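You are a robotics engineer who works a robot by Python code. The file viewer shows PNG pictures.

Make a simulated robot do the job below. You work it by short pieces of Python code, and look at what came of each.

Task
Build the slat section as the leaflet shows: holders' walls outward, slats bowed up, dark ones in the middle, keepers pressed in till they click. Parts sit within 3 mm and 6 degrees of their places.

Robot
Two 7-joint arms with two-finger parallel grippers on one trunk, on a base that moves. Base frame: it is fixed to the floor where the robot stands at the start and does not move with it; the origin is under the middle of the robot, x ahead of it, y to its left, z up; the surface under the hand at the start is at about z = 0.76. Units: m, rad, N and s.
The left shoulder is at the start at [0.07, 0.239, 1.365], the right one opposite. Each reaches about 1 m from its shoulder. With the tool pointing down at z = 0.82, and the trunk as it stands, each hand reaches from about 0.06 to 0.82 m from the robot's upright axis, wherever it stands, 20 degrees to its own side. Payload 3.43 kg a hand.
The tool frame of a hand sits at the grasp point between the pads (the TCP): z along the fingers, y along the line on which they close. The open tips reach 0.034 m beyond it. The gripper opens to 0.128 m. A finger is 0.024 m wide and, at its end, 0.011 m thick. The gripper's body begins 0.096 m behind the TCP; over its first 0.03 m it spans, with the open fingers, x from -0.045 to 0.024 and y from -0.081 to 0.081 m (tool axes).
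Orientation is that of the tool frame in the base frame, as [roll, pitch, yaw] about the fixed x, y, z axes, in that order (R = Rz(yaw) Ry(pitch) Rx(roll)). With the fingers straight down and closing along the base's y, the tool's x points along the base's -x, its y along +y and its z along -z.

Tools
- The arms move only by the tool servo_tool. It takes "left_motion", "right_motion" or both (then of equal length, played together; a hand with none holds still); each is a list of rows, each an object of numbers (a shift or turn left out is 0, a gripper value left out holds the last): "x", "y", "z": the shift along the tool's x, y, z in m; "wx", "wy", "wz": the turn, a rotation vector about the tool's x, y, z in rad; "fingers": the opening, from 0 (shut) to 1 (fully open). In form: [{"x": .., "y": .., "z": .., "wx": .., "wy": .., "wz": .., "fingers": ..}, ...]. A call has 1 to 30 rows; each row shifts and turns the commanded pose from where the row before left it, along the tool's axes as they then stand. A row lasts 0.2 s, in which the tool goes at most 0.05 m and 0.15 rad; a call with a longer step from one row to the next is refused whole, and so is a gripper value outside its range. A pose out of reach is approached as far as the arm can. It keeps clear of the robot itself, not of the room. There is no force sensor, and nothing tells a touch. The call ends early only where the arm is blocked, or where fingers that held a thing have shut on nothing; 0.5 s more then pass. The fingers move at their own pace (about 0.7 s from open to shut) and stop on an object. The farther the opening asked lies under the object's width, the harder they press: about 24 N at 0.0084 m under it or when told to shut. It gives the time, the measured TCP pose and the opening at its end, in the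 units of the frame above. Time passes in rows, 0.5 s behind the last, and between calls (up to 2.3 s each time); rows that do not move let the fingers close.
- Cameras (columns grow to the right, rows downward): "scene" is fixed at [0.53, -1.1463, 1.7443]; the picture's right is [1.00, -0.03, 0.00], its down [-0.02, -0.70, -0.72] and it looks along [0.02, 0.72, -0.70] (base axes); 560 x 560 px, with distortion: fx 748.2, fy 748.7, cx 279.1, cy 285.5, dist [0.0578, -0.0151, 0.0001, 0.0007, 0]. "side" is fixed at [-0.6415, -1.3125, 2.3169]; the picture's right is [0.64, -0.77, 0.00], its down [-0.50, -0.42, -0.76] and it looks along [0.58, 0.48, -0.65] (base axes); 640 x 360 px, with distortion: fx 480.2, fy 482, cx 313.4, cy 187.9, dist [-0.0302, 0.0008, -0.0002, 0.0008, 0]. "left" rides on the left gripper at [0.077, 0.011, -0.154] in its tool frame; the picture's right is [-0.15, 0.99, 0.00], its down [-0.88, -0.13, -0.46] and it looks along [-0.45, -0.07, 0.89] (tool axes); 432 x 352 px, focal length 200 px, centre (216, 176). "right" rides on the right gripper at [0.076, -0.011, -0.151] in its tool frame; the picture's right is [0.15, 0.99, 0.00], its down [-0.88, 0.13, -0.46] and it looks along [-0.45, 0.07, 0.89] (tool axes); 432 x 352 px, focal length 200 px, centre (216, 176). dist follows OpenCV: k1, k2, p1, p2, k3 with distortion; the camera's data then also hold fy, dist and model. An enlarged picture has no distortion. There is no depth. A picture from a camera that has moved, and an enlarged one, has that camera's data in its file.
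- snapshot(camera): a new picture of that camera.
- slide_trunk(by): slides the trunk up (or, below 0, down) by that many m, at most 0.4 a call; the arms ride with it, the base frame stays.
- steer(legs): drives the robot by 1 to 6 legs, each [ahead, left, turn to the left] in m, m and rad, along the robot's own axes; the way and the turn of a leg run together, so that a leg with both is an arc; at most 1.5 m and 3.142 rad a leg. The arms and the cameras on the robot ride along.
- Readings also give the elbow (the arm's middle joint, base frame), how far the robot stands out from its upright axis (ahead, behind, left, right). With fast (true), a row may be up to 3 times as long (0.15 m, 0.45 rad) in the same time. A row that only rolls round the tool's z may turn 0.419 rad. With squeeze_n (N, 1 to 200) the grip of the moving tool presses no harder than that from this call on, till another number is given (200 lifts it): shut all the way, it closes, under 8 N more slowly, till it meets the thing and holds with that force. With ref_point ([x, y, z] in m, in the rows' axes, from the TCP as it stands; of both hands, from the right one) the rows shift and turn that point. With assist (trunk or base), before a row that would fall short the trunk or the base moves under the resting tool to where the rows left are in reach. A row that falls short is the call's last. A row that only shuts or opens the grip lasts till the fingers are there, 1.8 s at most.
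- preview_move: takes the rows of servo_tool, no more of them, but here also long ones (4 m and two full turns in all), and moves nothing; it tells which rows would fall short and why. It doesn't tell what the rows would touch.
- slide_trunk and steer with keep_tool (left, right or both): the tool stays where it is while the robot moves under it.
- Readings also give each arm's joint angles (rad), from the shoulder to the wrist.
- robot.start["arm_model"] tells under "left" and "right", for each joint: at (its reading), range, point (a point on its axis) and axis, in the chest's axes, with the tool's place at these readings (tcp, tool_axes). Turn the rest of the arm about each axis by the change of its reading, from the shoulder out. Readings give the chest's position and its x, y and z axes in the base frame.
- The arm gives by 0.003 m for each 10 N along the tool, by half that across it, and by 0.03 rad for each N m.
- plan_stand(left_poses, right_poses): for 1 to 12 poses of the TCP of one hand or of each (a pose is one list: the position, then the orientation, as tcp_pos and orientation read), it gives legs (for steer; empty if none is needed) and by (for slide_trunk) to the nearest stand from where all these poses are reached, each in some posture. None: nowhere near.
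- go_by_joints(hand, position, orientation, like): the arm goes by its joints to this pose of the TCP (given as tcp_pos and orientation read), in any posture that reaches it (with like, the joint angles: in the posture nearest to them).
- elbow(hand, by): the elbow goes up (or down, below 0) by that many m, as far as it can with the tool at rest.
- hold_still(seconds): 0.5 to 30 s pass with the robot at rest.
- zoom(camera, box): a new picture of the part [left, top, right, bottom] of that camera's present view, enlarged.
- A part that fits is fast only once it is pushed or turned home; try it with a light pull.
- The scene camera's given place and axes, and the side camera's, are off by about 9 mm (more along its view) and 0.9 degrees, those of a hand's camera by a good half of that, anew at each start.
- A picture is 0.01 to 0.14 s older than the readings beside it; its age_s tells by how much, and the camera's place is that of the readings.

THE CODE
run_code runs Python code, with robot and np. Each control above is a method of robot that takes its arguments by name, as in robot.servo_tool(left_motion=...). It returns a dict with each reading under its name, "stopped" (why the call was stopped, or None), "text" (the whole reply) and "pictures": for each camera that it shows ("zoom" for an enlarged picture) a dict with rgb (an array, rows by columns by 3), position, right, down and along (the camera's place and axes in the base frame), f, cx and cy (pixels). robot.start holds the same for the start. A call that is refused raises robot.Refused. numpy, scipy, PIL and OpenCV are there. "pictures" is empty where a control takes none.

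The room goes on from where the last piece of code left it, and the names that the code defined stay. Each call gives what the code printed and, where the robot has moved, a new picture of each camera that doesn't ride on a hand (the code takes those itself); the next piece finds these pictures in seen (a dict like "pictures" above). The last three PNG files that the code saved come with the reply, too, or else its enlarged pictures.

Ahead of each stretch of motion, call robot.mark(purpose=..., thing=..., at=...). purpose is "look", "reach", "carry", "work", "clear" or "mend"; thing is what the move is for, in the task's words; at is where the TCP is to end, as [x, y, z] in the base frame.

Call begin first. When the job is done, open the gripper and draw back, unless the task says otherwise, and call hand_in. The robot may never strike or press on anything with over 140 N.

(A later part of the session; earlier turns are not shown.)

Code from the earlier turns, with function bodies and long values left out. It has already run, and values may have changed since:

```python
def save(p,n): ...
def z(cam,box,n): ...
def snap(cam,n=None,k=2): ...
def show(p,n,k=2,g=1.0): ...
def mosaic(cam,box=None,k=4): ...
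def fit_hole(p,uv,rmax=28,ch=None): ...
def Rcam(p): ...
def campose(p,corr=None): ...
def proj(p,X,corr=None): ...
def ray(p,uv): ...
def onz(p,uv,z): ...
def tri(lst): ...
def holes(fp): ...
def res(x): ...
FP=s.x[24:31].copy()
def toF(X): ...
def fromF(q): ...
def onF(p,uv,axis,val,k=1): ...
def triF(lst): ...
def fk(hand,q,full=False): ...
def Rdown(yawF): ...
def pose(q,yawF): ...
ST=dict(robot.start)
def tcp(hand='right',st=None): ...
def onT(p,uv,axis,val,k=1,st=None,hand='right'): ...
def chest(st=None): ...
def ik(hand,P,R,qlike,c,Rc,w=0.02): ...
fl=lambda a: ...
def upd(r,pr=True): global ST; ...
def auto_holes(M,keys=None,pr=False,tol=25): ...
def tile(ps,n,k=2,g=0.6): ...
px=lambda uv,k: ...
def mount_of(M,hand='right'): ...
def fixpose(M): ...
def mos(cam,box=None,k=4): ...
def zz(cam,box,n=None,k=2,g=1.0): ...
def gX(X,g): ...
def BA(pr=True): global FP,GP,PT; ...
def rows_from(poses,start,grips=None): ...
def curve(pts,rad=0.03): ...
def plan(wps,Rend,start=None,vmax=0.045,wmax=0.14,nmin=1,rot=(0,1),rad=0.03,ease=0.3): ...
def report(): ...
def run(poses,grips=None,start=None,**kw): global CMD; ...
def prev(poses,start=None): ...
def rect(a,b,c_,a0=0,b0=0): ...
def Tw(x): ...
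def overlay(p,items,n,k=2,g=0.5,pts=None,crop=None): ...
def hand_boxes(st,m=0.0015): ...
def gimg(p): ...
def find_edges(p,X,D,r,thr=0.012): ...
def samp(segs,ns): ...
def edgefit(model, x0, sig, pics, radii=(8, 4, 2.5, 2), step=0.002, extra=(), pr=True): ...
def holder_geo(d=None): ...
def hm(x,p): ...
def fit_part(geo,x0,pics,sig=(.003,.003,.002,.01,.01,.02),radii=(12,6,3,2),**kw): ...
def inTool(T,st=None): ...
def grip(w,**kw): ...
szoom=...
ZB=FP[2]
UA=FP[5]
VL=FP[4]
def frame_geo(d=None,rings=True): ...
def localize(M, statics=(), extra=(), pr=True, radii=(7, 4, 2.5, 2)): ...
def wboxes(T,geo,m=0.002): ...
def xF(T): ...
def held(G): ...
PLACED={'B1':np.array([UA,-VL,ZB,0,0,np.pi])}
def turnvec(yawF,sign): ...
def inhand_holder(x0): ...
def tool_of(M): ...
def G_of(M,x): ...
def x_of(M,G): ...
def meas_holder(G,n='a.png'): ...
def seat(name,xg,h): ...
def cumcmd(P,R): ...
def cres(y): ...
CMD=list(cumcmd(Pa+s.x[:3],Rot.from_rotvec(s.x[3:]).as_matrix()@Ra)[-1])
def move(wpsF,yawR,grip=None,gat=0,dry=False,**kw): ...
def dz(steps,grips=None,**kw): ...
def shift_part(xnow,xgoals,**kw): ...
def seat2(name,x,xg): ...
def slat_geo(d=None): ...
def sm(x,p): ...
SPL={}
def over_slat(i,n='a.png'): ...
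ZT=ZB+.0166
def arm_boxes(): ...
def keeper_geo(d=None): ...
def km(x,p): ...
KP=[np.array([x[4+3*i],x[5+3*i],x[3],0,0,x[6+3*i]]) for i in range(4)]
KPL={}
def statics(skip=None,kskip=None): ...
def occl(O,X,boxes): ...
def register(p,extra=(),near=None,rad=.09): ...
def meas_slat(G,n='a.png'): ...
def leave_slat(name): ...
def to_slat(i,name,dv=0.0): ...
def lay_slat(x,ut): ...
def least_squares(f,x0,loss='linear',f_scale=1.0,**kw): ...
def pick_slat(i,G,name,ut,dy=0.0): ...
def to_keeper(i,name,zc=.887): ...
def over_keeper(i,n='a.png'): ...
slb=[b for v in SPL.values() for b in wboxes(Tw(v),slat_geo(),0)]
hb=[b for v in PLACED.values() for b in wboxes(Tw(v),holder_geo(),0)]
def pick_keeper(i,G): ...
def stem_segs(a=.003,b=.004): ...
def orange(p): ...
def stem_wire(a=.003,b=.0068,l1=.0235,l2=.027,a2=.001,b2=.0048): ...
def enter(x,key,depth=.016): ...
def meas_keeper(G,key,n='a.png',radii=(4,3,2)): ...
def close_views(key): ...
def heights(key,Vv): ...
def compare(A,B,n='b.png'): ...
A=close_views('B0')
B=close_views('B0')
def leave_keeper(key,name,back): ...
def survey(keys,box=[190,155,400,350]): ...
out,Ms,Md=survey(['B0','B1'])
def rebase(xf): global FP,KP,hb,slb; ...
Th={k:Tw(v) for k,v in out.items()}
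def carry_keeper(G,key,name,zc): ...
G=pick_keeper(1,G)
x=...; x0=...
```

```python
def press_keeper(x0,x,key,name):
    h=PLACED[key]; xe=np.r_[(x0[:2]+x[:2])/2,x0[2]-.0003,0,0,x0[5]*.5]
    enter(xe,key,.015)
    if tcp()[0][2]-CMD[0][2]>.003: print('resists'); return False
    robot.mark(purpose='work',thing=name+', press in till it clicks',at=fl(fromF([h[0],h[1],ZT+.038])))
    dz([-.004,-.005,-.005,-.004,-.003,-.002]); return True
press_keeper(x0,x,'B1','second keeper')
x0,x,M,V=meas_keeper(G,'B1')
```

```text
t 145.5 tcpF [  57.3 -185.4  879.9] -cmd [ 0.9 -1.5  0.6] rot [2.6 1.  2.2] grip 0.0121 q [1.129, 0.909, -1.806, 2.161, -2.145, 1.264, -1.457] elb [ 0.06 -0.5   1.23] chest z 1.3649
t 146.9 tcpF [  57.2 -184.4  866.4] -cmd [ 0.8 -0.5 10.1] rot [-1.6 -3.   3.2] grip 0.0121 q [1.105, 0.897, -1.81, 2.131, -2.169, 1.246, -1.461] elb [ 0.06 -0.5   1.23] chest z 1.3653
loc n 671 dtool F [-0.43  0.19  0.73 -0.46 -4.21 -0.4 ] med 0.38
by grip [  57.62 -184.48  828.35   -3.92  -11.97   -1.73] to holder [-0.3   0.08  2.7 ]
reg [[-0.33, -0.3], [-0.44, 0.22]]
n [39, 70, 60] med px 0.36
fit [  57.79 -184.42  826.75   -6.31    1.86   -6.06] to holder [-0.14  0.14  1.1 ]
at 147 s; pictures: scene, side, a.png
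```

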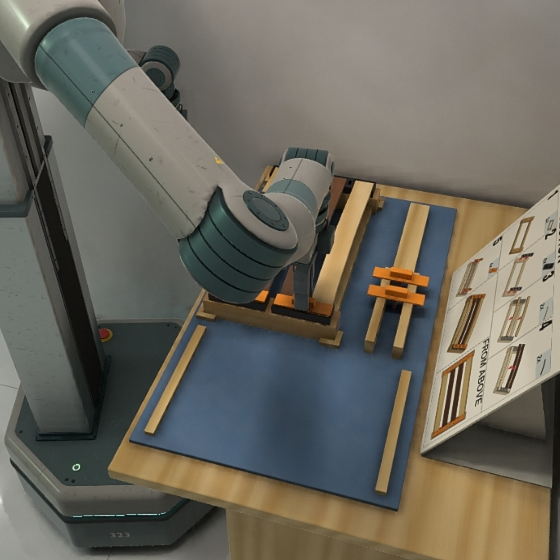

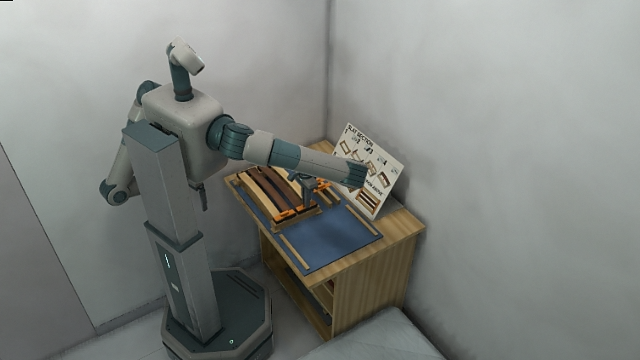

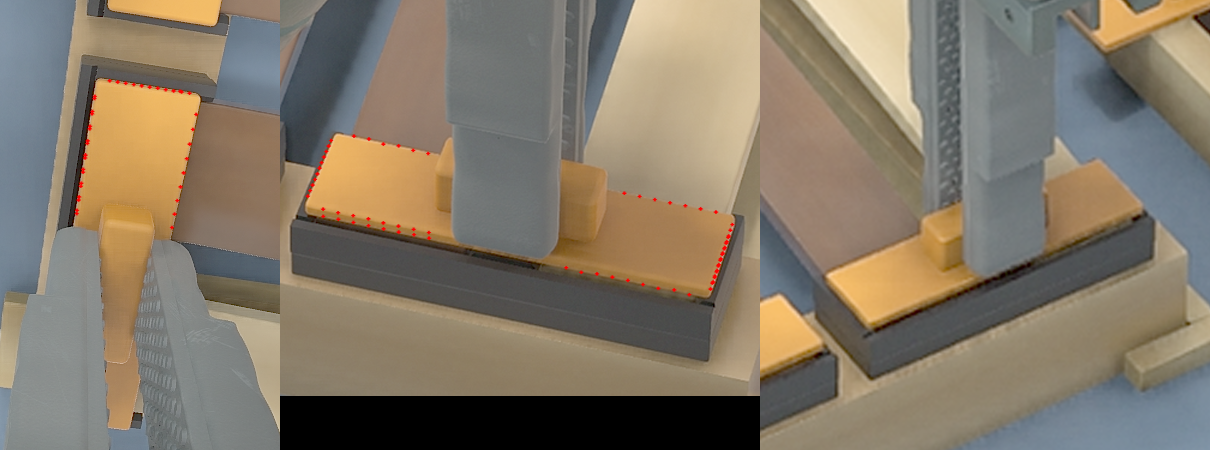

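```python
dz([-.0025,-.0025])
x0,x,M,V=meas_keeper(G,'B1')
```

```text
t 147.6 tcpF [  56.  -184.2  863.6] -cmd [-0.4 -0.2 12.3] rot [-1.6 -6.   3.2] grip 0.0126 q [1.101, 0.894, -1.81, 2.128, -2.175, 1.248, -1.459] elb [ 0.06 -0.49  1.23] chest z 1.3653
loc n 655 dtool F [ 0.63 -0.17  1.81 -0.43 -5.02 -0.05] med 0.39
by grip [  57.7  -184.56  826.64   -3.9   -15.77   -1.39] to holder [-0.22 -0.    0.98]
reg [[-0.22, -0.36], [-0.44, 0.21]]
n [36, 59, 74] med px 0.385
fit [  57.96 -184.48  826.24   -1.97  -10.68   -6.19] to holder [0.04 0.08 0.58]
at 148 s; pictures: scene, side, a.png
```

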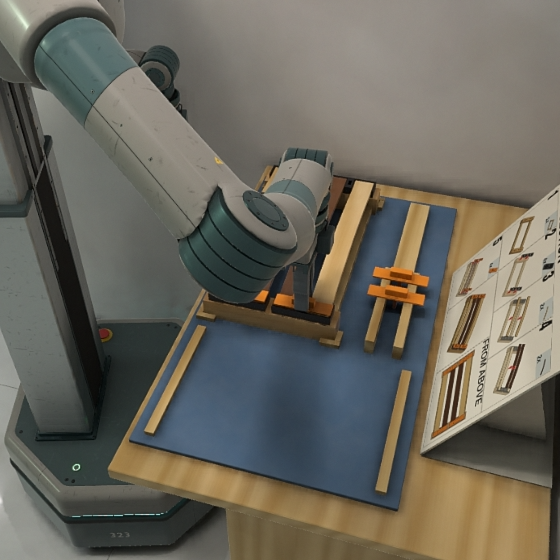

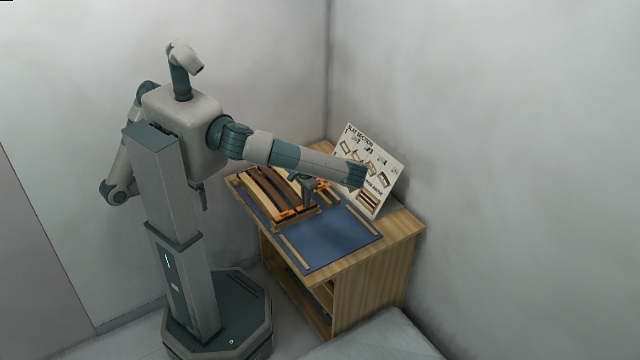

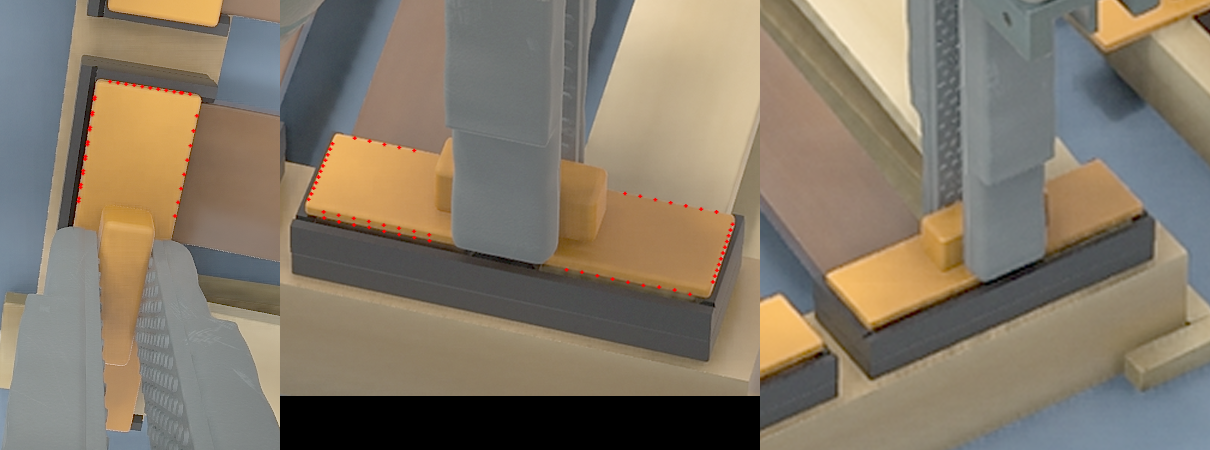

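```python
def kheight(key,pics,pr=True):
    h=PLACED[key]; ab=arm_boxes(); res=[]
    for p in pics:
        x0=np.array([h[0],h[1],ZT+.0005,0,0,0]); kb=wboxes(Tw(x0),keeper_geo(),.001)
        xh=fit_part(holder_geo(),h,[p],sig=(.001,.001,1e-5,1e-4,1e-4,.005),radii=(3,2,2),extra=slb+kb+ab,pr=False)
        x0[:2]=xh[:2]; po=orange(p)
        xk=fit_part(keeper_geo(),x0,[po],sig=(1e-5,1e-5,.002,.001,.01,.01),radii=(4,3,2),extra=ab,pr=False)
        res.append((p['cam'],round((xk[2]-ZT)*1000,2),round(xk[4]*1000,1),len(p['_pts']),len(po['_pts'])))
    if pr: print(key,res)
    return res
kheight('B1',V); kheight('B0',[szoom([PLACED['B0'][0],-VL,ZT],cam='side')])
ST_=ST; ST=Ms['st']; kheight('B0',[Ms,Md]); ST=ST_
uv=proj(Ms,fromF([-UA,-VL,ZT])); a=overlay(Ms,[],None,2.2,.55,crop=[uv[0]-140,uv[1]-70,uv[0]+140,uv[1]+90])
p=szoom([UA,-VL,ZT],half=70); uv=proj(p,fromF([UA,-VL,ZT])); b=overlay(p,[],None,2.2,.55,crop=[uv[0]-140,uv[1]-70,uv[0]+140,uv[1]+90]); tile([a,b],'a.png',1,1)
show(szoom([0,-VL,ZT],half=24,cam='side'),'b.png',1.5,.55)
```

```text
B1 [('scene', np.float64(0.65), np.float64(-0.8), 87, 70), ('side', np.float64(0.35), np.float64(-5.2), 62, 67)]
B0 [('side', np.float64(0.53), np.float64(-1.5), 58, 81)]
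B0 [('scene', np.float64(1.6), np.float64(1.3), 79, 72), ('side', np.float64(0.25), np.float64(14.3), 47, 87)]
at 148 s; pictures: a.png, b.png
```

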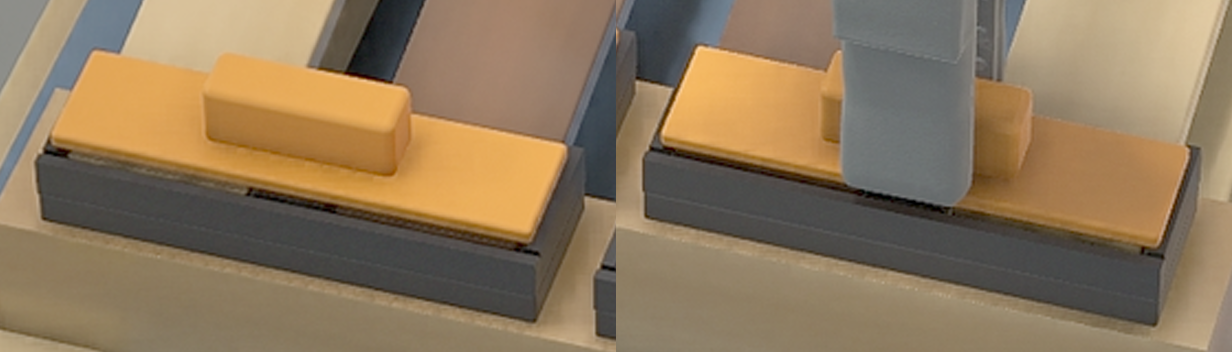

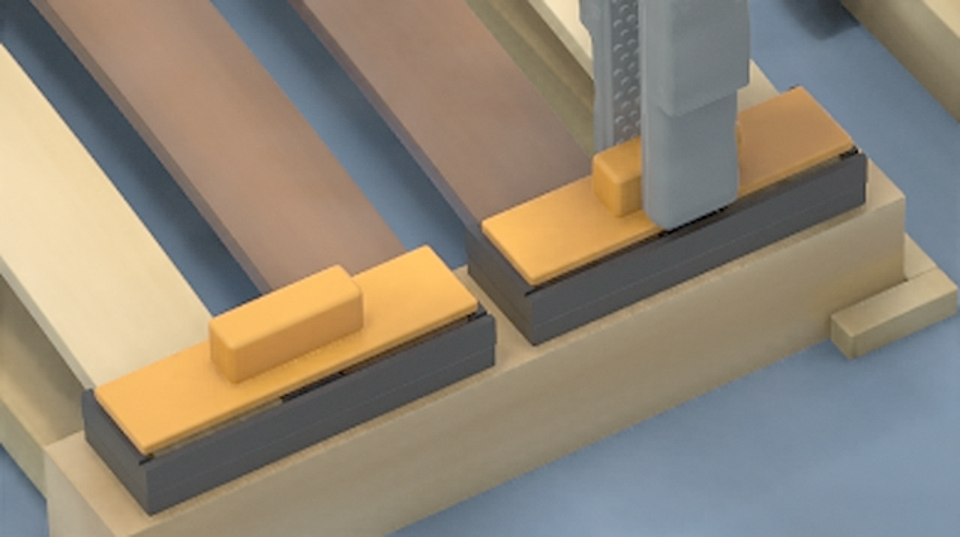

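```python
def pull_test(key,name,over=.0037,zc=None):
    h=PLACED[key]; A=close_views(key); heights(key,A)
    robot.mark(purpose='work',thing=name+', check with a light pull',at=fl(fromF([h[0],h[1],ZT+.040])))
    d=(zc or tcp()[0][2])-CMD[0][2]+over; dz([d*.4,d*.35,d*.25])
    B=close_views(key); heights(key,B); compare(A,B); kheight(key,B[:2]); return A,B
A,B=pull_test('B1','second keeper',zc=.8646)
```

```text
holder dz -0.0 [78, 62] frame dz -0.1
t 148.8 tcpF [  56.5 -184.6  866. ] -cmd [ 0.1 -0.7 -2.3] rot [-3.6  0.   1.2] grip 0.012 q [1.105, 0.897, -1.808, 2.14, -2.171, 1.255, -1.454] elb [ 0.06 -0.5   1.23] chest z 1.3649
holder dz 1.91 [76, 61] frame dz 1.73
B1 [('scene', np.float64(0.44), np.float64(3.0), 46, 55), ('side', np.float64(0.28), np.float64(-4.1), 62, 65)]
at 149 s; pictures: scene, side, b.png
```

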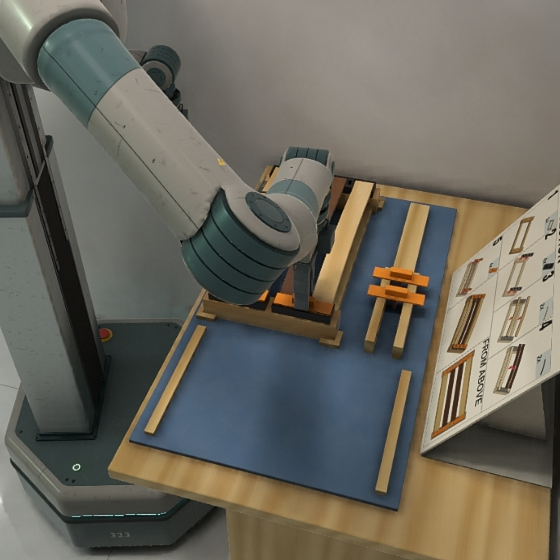

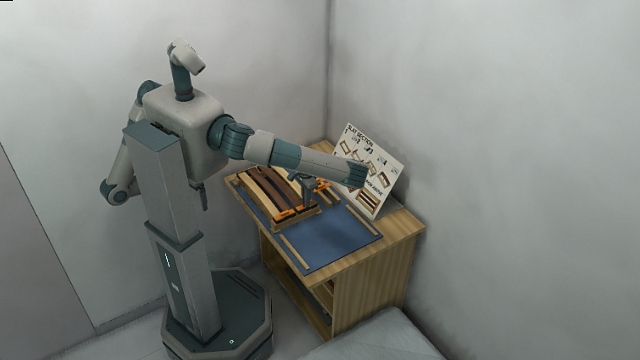

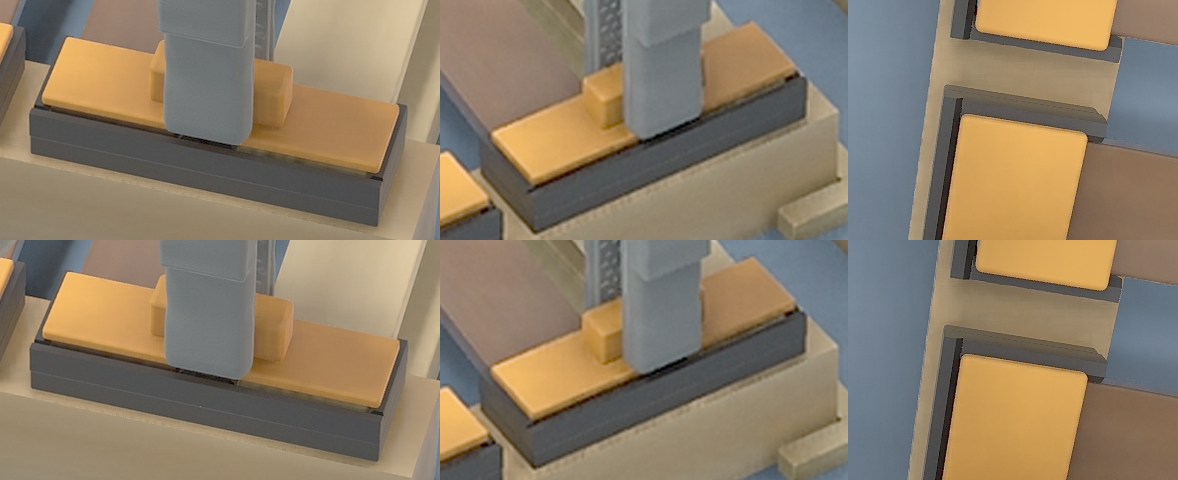

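```python
leave_keeper('B1','second keeper',.0046)
outA,MsA,MdA=survey(['A0','A1'])
to_keeper(2,'third keeper',.889)
M,x,G=over_keeper(2,None)
out,Ms,Md=survey(['A0','A1','B0','B1'])
tile([MsA['rgb'][:260],Ms['rgb'][:260]],'a.png',.8,.6); show(Md,'b.png',1,.6)
```

```text
t 149.2 tcpF [  57.6 -184.   864.5] -cmd [ 1.2 -0.   0.8] rot [ 2.6 -2.   2.2] grip 0.012 q [1.1, 0.899, -1.808, 2.135, -2.175, 1.246, -1.457] elb [ 0.06 -0.5   1.23] chest z 1.3651
t 149.8 tcpF [  57.6 -184.5  864.5] -cmd [ 1.2 -0.5  0.8] rot [ 0.6 -2.   2.2] grip 0.0239 q [1.1, 0.899, -1.806, 2.133, -2.173, 1.248, -1.461] elb [ 0.06 -0.5   1.23] chest z 1.3646
t 150.8 tcpF [  56.6 -185.1  888.2] -cmd [ 0.2 -1.2  0.5] rot [ 0.6 -4.   2.2] grip 0.0243 q [1.133, 0.915, -1.791, 2.182, -2.14, 1.286, -1.45] elb [ 0.06 -0.5   1.24] chest z 1.3645
n [167] med px 0.035
frame [ -0.04   0.24 809.05  -0.     0.    -0.7 ]
numpy/_core/fromnumeric.py:3860: RuntimeWarning: Mean of empty slice.
  return _methods._mean(a, axis=axis, dtype=dtype,
numpy/_core/_methods.py:144: RuntimeWarning: invalid value encountered in scalar divide
  ret = ret.dtype.type(ret / rcount)
n [0] med px nan
A0 [-57.93 184.73 809.06   0.     0.     0.  ]
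n [79] med px 0.18
A1 [ 58.53 184.91 809.07   0.14  -0.25  -5.39]
t 152.5 tcpF [205.7 -90.  864.6] -cmd [ 1.3  0.4 -1.4] rot [ 0.6 -2.   7.6] grip 0.0243 q [1.196, 0.635, -1.724, 1.627, -1.916, 1.223, -1.765] elb [ 0.11 -0.39  1.23] chest z 1.3643
loc n 344 dtool F [-1.9  -0.47  0.4  -0.34  3.23  1.41] med 0.23
n [77] med px 0.24
keeper [203.93 -90.81 801.65   0.01   0.4    2.39] G [-0.18 -0.4  63.35] tool-cmd [-0.63 -0.05 -1.  ]
n [199] med px 0.025
frame [ -0.06   0.03 809.06   0.    -0.    -0.67]
n [0] med px nan
A0 [-57.93 184.73 809.06   0.     0.     0.  ]
n [0] med px nan
A1 [ 57.93 184.73 809.06   0.     0.     0.  ]
n [94] med px 0.16
B0 [ -57.85 -184.43  809.06    0.3     0.25 3140.88]
n [89] med px 0.215
B1 [  57.41 -184.29  809.06    0.3    -0.59 3135.97]
at 152 s; pictures: scene, side, a.png, b.png
```

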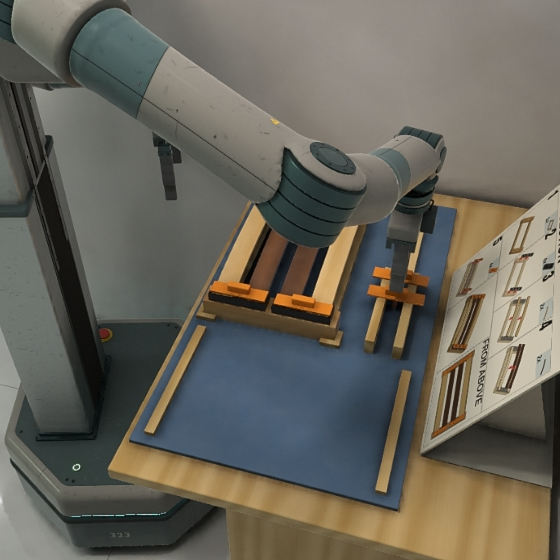

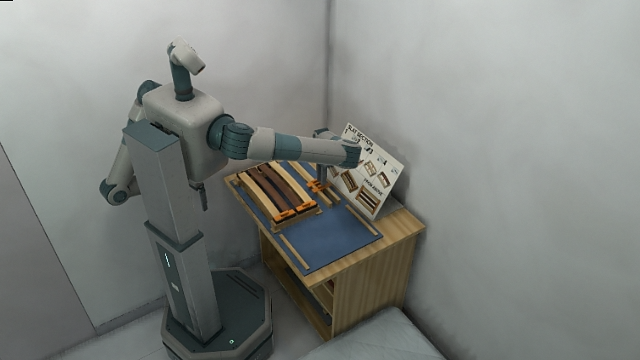

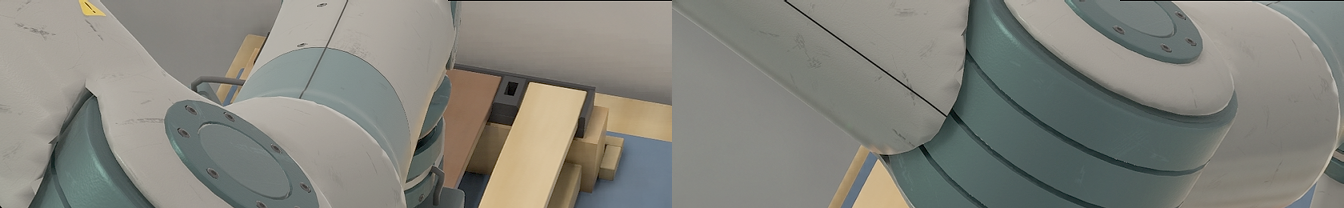

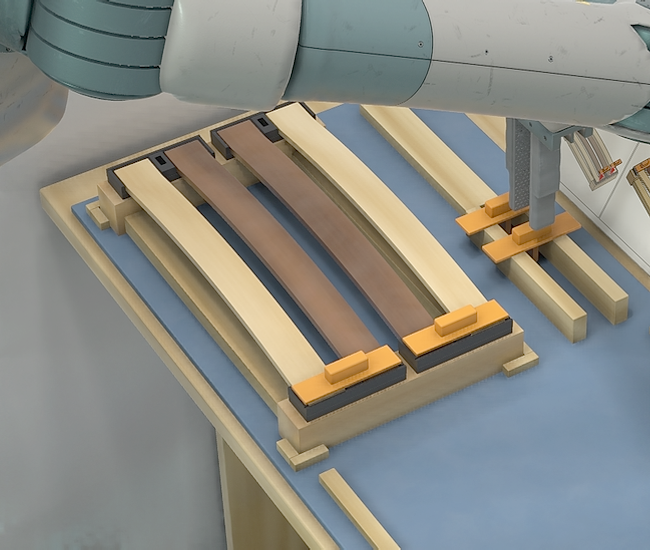

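```python
rebase(np.array([-.00005,.0001,ZB,0,0,-.0007])); PLACED['A1'][:2]=[.0581,.1847]
G=pick_keeper(2,G)
if G is not None:
    carry_keeper(G,'A0','third keeper',.921); x0,x,M,V=meas_keeper(G,'A0')
```

```text
t 153.5 tcpF [204.7 -90.7 841.3] -cmd [-0.   0.1  0.5] rot [ 0.6 -2.   7.6] grip 0.0243 q [1.162, 0.618, -1.733, 1.578, -1.936, 1.189, -1.778] elb [ 0.11 -0.39  1.21] chest z 1.3643
loc n 260 dtool F [-0.38  0.26 -0.77  0.36  2.8   0.01] med 0.19
n [55] med px 0.275
keeper [203.86 -90.81 801.79   0.05  -0.11   2.79] G [ 0.45 -0.42 38.74] tool-cmd [-0.41  0.31 -0.31]
t 154.1 tcpF [204.3 -91.  841.3] -cmd [-0.4 -0.3  0.5] rot [ 1.6 -2.   7.6] grip 0.0121 q [1.161, 0.618, -1.733, 1.58, -1.936, 1.189, -1.78] elb [ 0.11 -0.39  1.22] chest z 1.3643
loc n 271 dtool F [-0.48  0.24 -0.77  0.44  2.63  0.4 ] med 0.21
n [44] med px 0.26
keeper [204.04 -90.84 801.8    0.05  -0.04   4.2 ] G [-0.24 -0.13 38.73] tool-cmd [-0.92 -0.05 -0.31]
t 158.6 tcpF [-59.9 185.5 895.7] -cmd [-1.7  0.  -1.7] rot [ 0.6 -2.   7.6] grip 0.0121 q [1.136, -0.019, -1.751, 1.703, -2.03, 1.475, -1.056] elb [ 0.08 -0.12  1.18] chest z 1.3663
loc n 712 dtool F [-0.5  -0.75 -0.67 -3.89 -5.75 -2.48] med 0.26
by grip [-59.84 184.47 856.29  -5.3   -8.42   1.32] to holder [-1.91 -0.26 30.64]
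reg [[0.97, 0.09], [0.34, 0.41]]
n [39, 54, 63] med px 0.27
fit [-59.3  184.57 856.63   0.4    0.88   3.66] to holder [-1.38 -0.17 30.98]
at 159 s; pictures: scene, side, a.png
```

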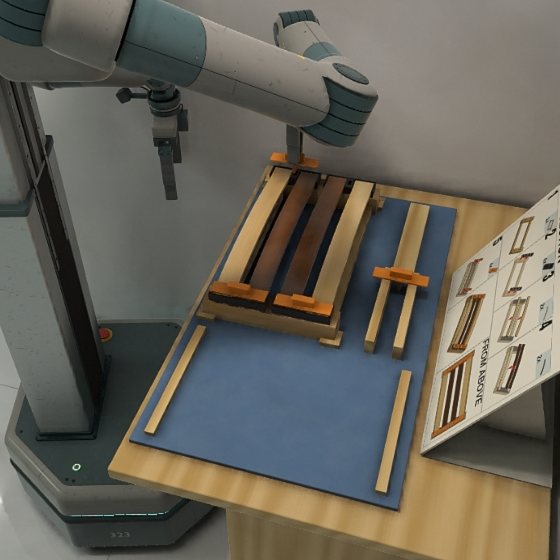

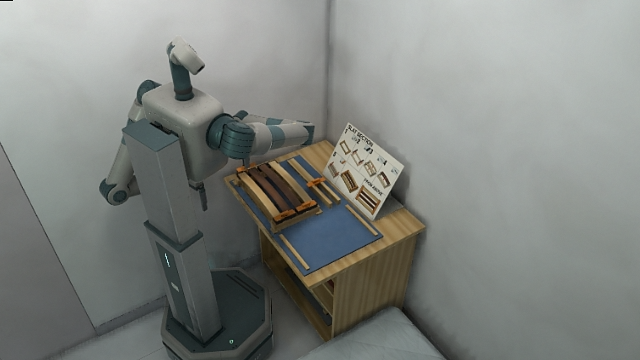

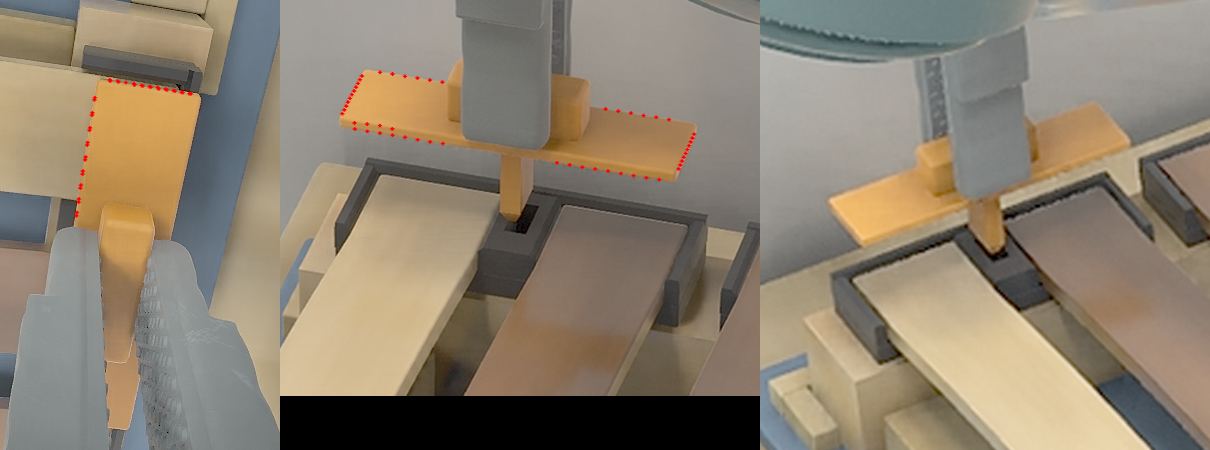

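```python
if press_keeper(x0,x,'A0','third keeper'):
    x0,x,M,V=meas_keeper(G,'A0'); r=kheight('A0',V)
    if x[2]-ZT<.0015: A,B=pull_test('A0','third keeper')
```

```text
t 160.3 tcpF [-57.  184.9 880.9] -cmd [-0.5 -0.8 -1.2] rot [ 0.6 -2.   8.3] grip 0.0121 q [1.119, -0.019, -1.766, 1.676, -2.046, 1.452, -1.072] elb [ 0.08 -0.12  1.17] chest z 1.3663
t 161.7 tcpF [-58.7 185.4 865.7] -cmd [-2.2 -0.2  6.6] rot [ 1.6 -2.   8.3] grip 0.0121 q [1.1, -0.024, -1.782, 1.641, -2.063, 1.426, -1.089] elb [ 0.07 -0.12  1.17] chest z 1.3652
loc n 438 dtool F [-0.4   3.   -0.67 -0.41 -6.24 -1.82] med 0.41
by grip [-58.55 188.34 826.3   -0.82  -8.91   1.98] to holder [-0.62  3.61  0.65]
reg [[1.09, 0.27], [0.39, 0.39]]
n [38, 48, 48] med px 0.38
fit [-57.81 188.26 825.19  -2.25 -22.47  -0.98] to holder [ 0.12  3.53 -0.47]
A0 [('scene', np.float64(1.23), np.float64(-5.9), 42, 72), ('side', np.float64(0.98), np.float64(3.7), 33, 74)]
holder dz -0.18 [42, 34] frame dz -0.38
t 162.6 tcpF [-58.7 185.4 865.7] -cmd [-2.2 -0.2 -3.7] rot [ 1.6 -2.   8.3] grip 0.0121 q [1.101, -0.021, -1.784, 1.651, -2.065, 1.428, -1.082] elb [ 0.07 -0.12  1.17] chest z 1.3648
holder dz -0.17 [43, 34] frame dz -0.36
A0 [('scene', np.float64(1.25), np.float64(-7.1), 43, 69), ('side', np.float64(1.06), np.float64(3.7), 33, 75)]
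at 163 s; pictures: scene, side, a.png, b.png
```

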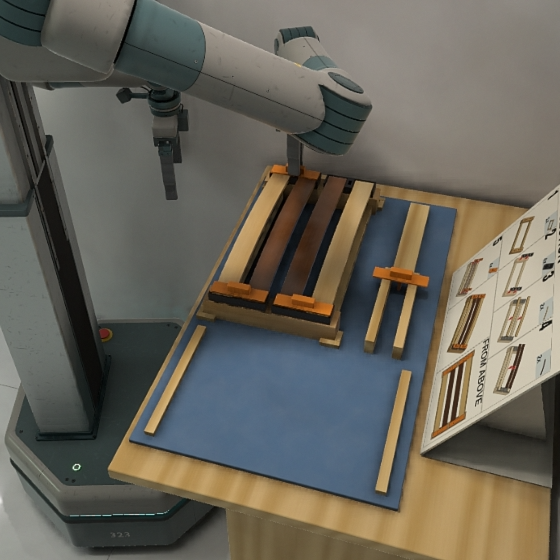

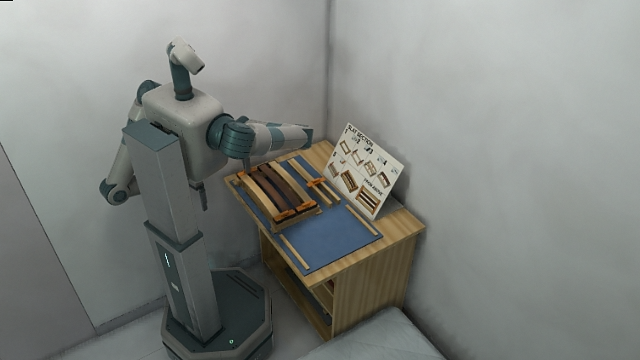

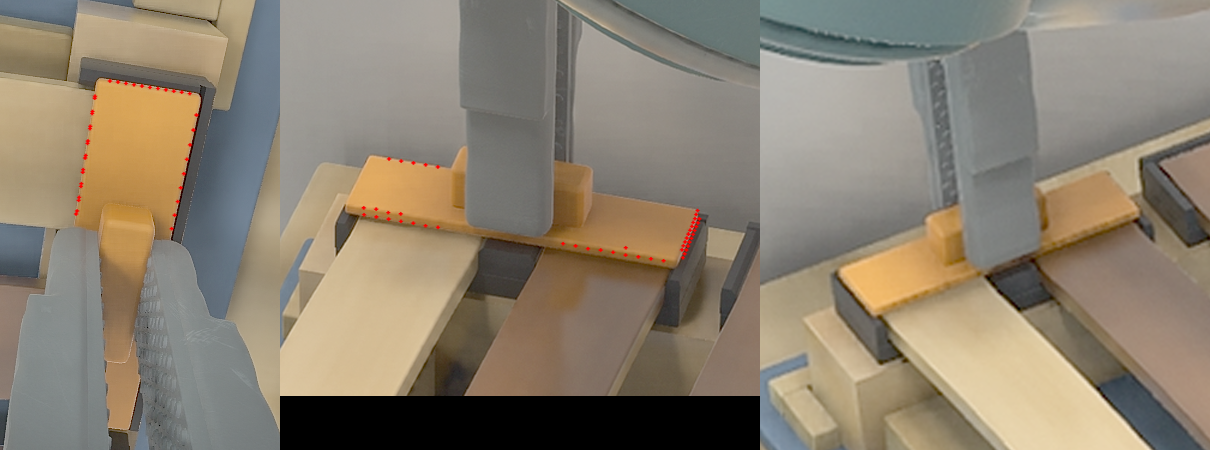

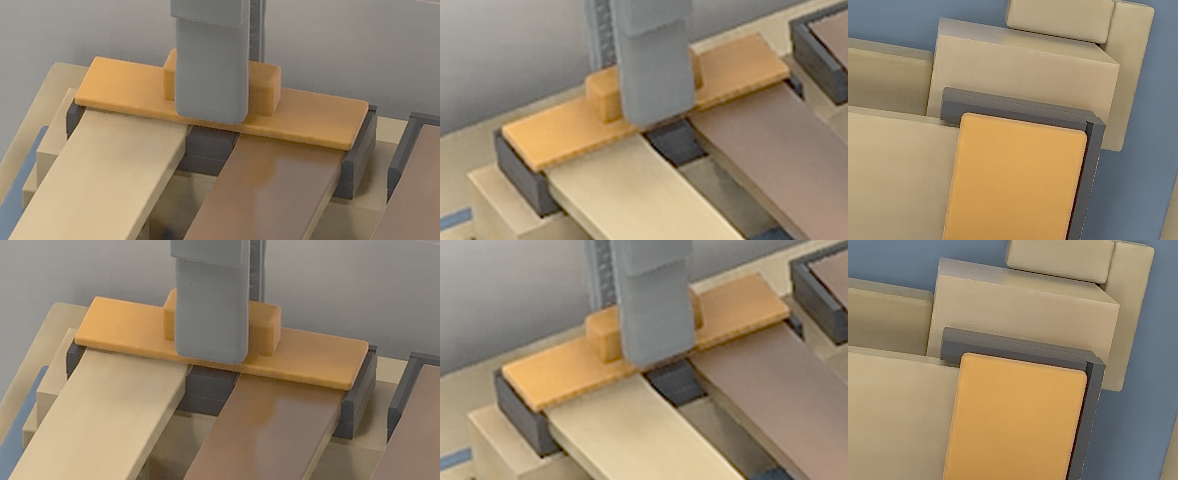

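```python
dz([.0017])
B=close_views('A0'); heights('A0',B); compare(A,B); kheight('A0',B[:2]);
```

```text
t 163.2 tcpF [-57.6 185.3 867.6] -cmd [-1.1 -0.3 -3.5] rot [ 4.6 -1.   6.3] grip 0.0121 q [1.103, -0.019, -1.782, 1.656, -2.065, 1.428, -1.079] elb [ 0.07 -0.12  1.16] chest z 1.3651
holder dz 1.2 [44, 32] frame dz 1.06
A0 [('scene', np.float64(1.24), np.float64(-8.8), 35, 46), ('side', np.float64(1.75), np.float64(7.8), 33, 67)]
at 163 s; pictures: scene, side, b.png
```

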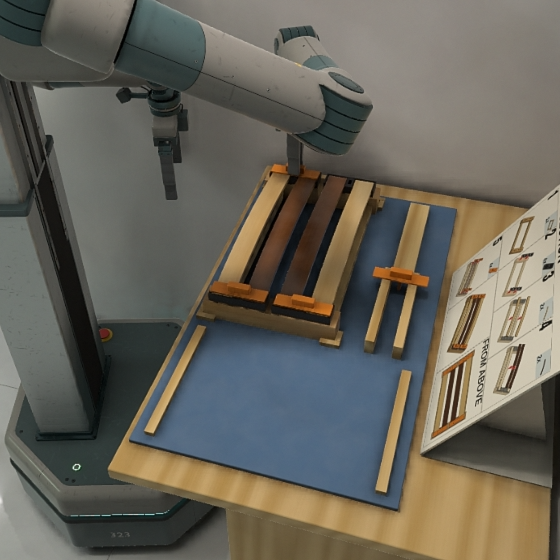

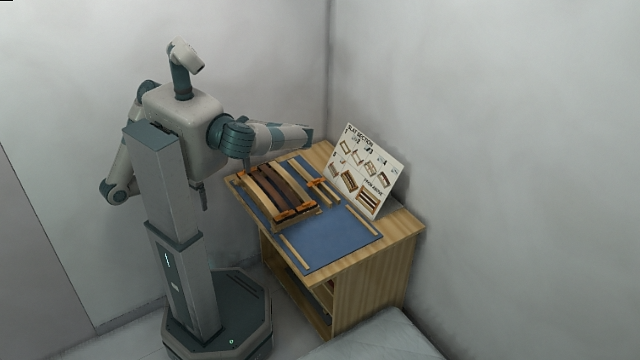

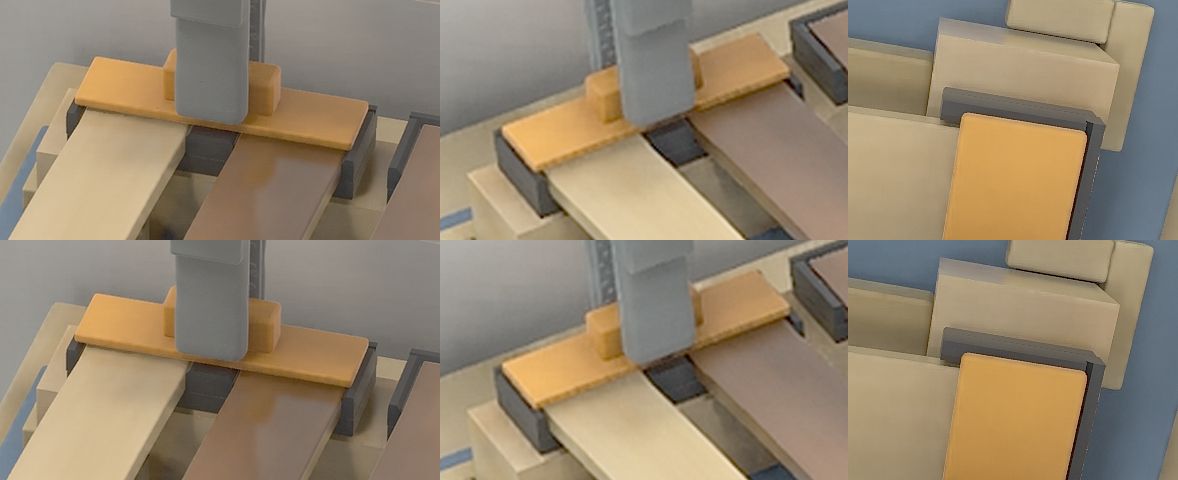

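```python
leave_keeper('A0','third keeper',.0047)
to_keeper(3,'fourth keeper',.890)
M,x,G=over_keeper(3)
if len(M['_pts'])>60 and np.abs(G[0][:2]).max()<.003:
    G=pick_keeper(3,G)
    if G is not None:
        carry_keeper(G,'A1','fourth keeper',.919); x0,x,M,V=meas_keeper(G,'A1')
```

```text
t 163.7 tcpF [-58.5 184.4 865.8] -cmd [-2.  -1.2 -0.6] rot [ 0.6 -2.   5.3] grip 0.0121 q [1.101, -0.021, -1.784, 1.649, -2.065, 1.426, -1.082] elb [ 0.07 -0.12  1.17] chest z 1.3658
t 164.3 tcpF [-56.6 183.1 863.7] -cmd [-0.1 -2.5 -2.7] rot [ 0.6 -2.   5.3] grip 0.0239 q [1.1, -0.019, -1.785, 1.649, -2.065, 1.426, -1.082] elb [ 0.07 -0.13  1.17] chest z 1.3657
t 165.4 tcpF [-57.9 184.3 888.8] -cmd [-1.4 -1.4 -1.6] rot [ 0.6 -2.   5.3] grip 0.0239 q [1.131, -0.017, -1.763, 1.689, -2.035, 1.457, -1.063] elb [ 0.08 -0.12  1.18] chest z 1.3657
t 168.7 tcpF [204.6 -42.4 866.6] -cmd [-0.  -1.1  0.6] rot [ 0.6 -2.   4.5] grip 0.0239 q [1.215, 0.531, -1.74, 1.557, -1.894, 1.227, -1.73] elb [ 0.12 -0.34  1.23] chest z 1.3658
loc n 286 dtool F [-1.29  1.05 -0.41  1.22  2.08  3.48] med 0.26
n [78] med px 0.24
keeper [203.54 -41.48 801.74   0.07   0.07   3.49] G [-0.28 -0.21 64.45] tool-cmd [-1.33 -0.01  0.19]
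t 169.9 tcpF [204.8 -41.2 839.8] -cmd [-0.1  0.4  0.1] rot [ 0.6 -1.   4.5] grip 0.0239 q [1.18, 0.511, -1.749, 1.504, -1.913, 1.192, -1.749] elb [ 0.12 -0.34  1.21] chest z 1.3658
loc n 249 dtool F [-1.05  0.15  0.56  0.91  3.79  3.37] med 0.33
n [55] med px 0.32
keeper [203.77 -41.32 801.84   0.07  -0.11   3.03] G [-0.13 -0.31 38.53] tool-cmd [-1.12  0.53  0.61]
t 170.4 tcpF [204.7 -41.3 839.7] -cmd [-0.1  0.2 -0. ] rot [ 0.6 -1.   4.5] grip 0.0119 q [1.18, 0.511, -1.749, 1.504, -1.911, 1.192, -1.751] elb [ 0.12 -0.34  1.21] chest z 1.3658
loc n 233 dtool F [-1.04  0.17  0.53  0.85  3.47  3.66] med 0.32
n [48] med px 0.285
keeper [203.51 -41.23 801.8    0.06  -0.11   4.3 ] G [ 0.09 -0.11 38.43] tool-cmd [-1.18  0.42  0.48]
t 174.2 tcpF [ 57.2 185.  894.8] -cmd [-1.  -0.4 -2.3] rot [ 0.6 -1.   4.6] grip 0.0119 q [1.208, 0.047, -1.726, 1.482, -1.927, 1.377, -1.344] elb [ 0.1  -0.14  1.21] chest z 1.3655
loc n 765 dtool F [-2.19 -0.13  1.01 -2.72 -1.81  1.85] med 0.27
by grip [ 55.01 184.68 857.38  -3.51  -5.4    2.5 ] to holder [-3.09 -0.02 31.73]
reg [[2.08, 1.01], [1.27, 0.18]]
n [47, 71, 63] med px 0.28
fit [ 55.82 184.75 856.2    0.69  -1.56  -0.09] to holder [-2.28  0.05 30.55]
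at 174 s; pictures: scene, side, a.png
```

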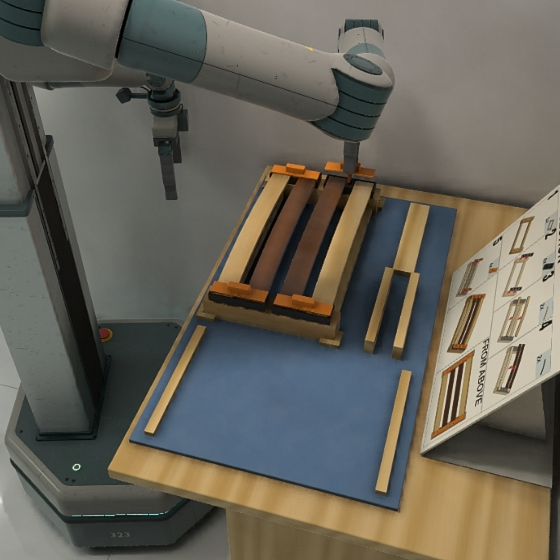

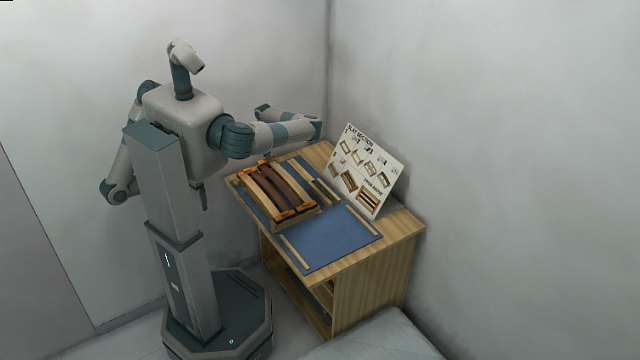

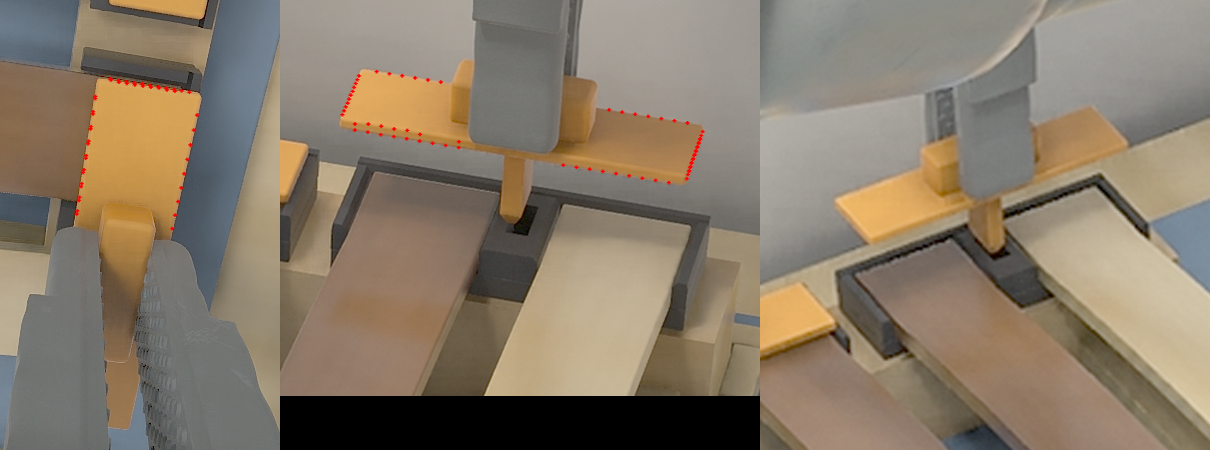

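```python
x0[0]=.0555; x0[2]=.8568
if press_keeper(x0,x,'A1','fourth keeper'):
    x0,x,M,V=meas_keeper(G,'A1'); r=kheight('A1',V)
    if min(a[1] for a in r)<1.7: A,B=pull_test('A1','fourth keeper',over=.005)
```

```text
t 175.8 tcpF [ 59.3 184.2 880.7] -cmd [-1.3 -1.2 -0.5] rot [ 0.6 -1.   5.9] grip 0.0119 q [1.189, 0.042, -1.737, 1.449, -1.939, 1.354, -1.361] elb [ 0.1  -0.14  1.2 ] chest z 1.3655
t 177.3 tcpF [ 57.7 184.4 865.7] -cmd [-3.  -1.   7.5] rot [-0.6 -1.   5.9] grip 0.0119 q [1.168, 0.031, -1.749, 1.407, -1.948, 1.333, -1.382] elb [ 0.09 -0.14  1.2 ] chest z 1.3659
loc n 659 dtool F [-0.99  0.85  0.41 -2.24 -2.59  1.31] med 0.34
by grip [ 56.74 185.05 827.68  -4.22  -6.18   1.95] to holder [-1.36  0.35  2.02]
reg [[1.97, 1.05], [0.94, 0.03]]
n [49, 75, 62] med px 0.475
fit [ 57.44 185.07 826.66  -8.7   -0.38   1.22] to holder [-0.66  0.37  1.  ]
A1 [('scene', np.float64(1.11), np.float64(-17.0), 45, 68), ('side', np.float64(0.55), np.float64(1.3), 29, 68)]
holder dz 0.6 [19, 32] frame dz -0.39
t 178.2 tcpF [ 58.1 184.3 865.8] -cmd [-2.5 -1.1 -4.9] rot [-0.6 -1.   5.9] grip 0.0119 q [1.171, 0.037, -1.749, 1.422, -1.95, 1.335, -1.37] elb [ 0.09 -0.14  1.19] chest z 1.3658
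holder dz 0.85 [33, 28] frame dz -0.43
A1 [('scene', np.float64(1.14), np.float64(16.8), 22, 56), ('side', np.float64(0.66), np.float64(2.4), 32, 68)]
at 178 s; pictures: scene, side, a.png, b.png
```

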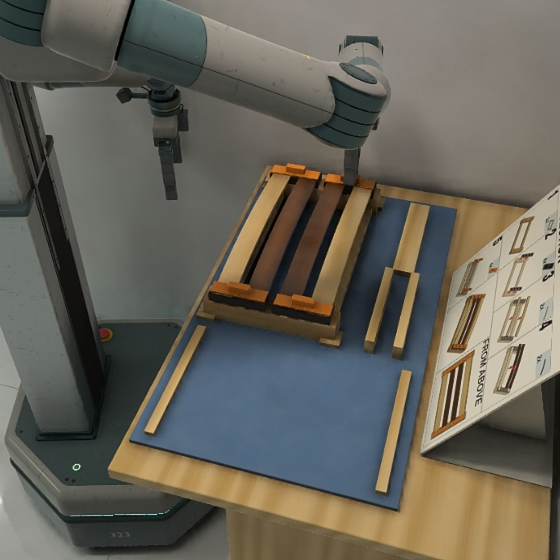

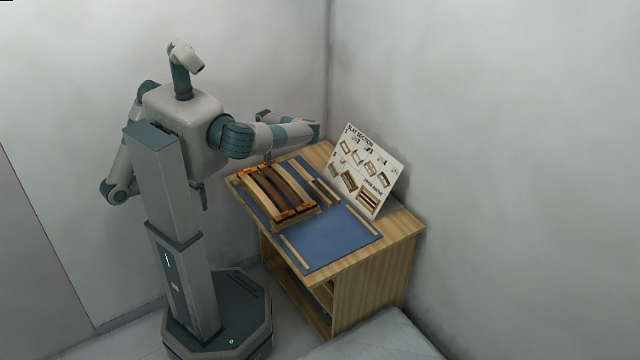

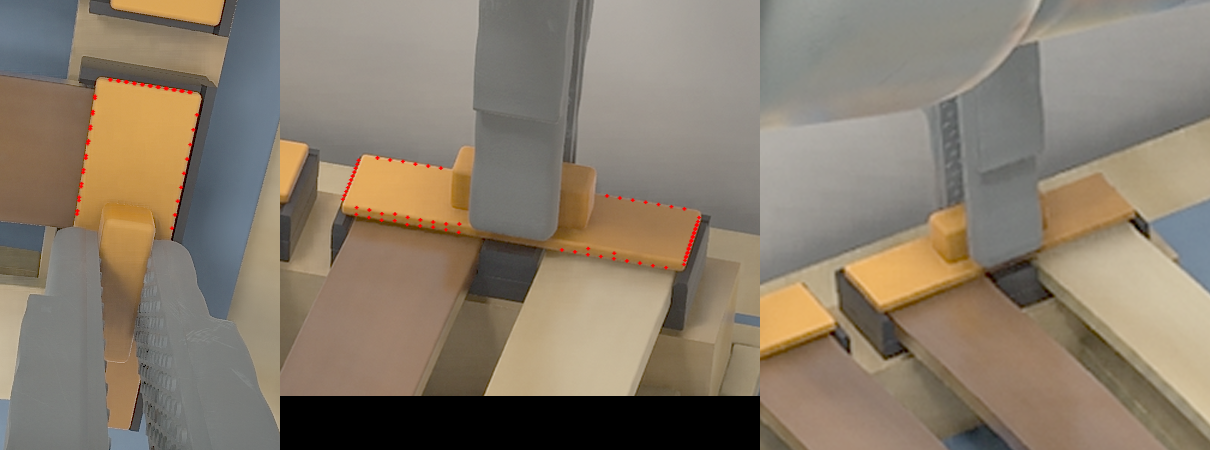

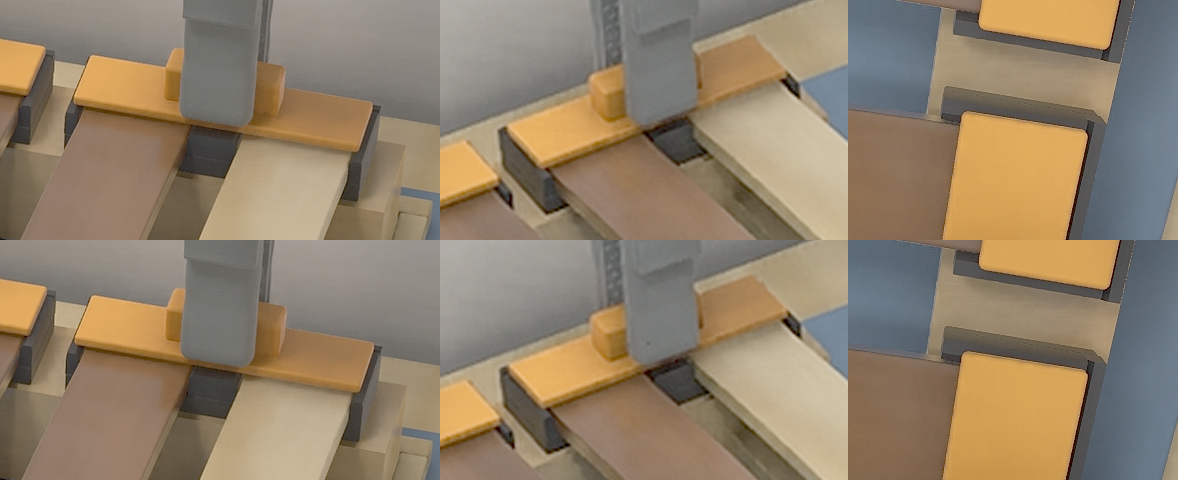

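```python
P,R=CMD; run([(fromF(toF(P)+[-.001,0,.0015]),R)])
B=close_views('A1'); heights('A1',B); compare(A,B); kheight('A1',B[:2]);
```

```text
t 179.0 tcpF [ 59.7 185.4 871.6] -cmd [ 0.1 -0.  -0.6] rot [ 0.6 -1.   5.9] grip 0.0119 q [1.178, 0.037, -1.745, 1.431, -1.946, 1.342, -1.367] elb [ 0.09 -0.14  1.2 ] chest z 1.3663
holder dz -0.16 [46, 48] frame dz -0.44
A1 [('scene', np.float64(3.53), np.float64(-8.3), 16, 44), ('side', np.float64(5.88), np.float64(-3.2), 33, 77)]
at 179 s; pictures: scene, side, b.png
```

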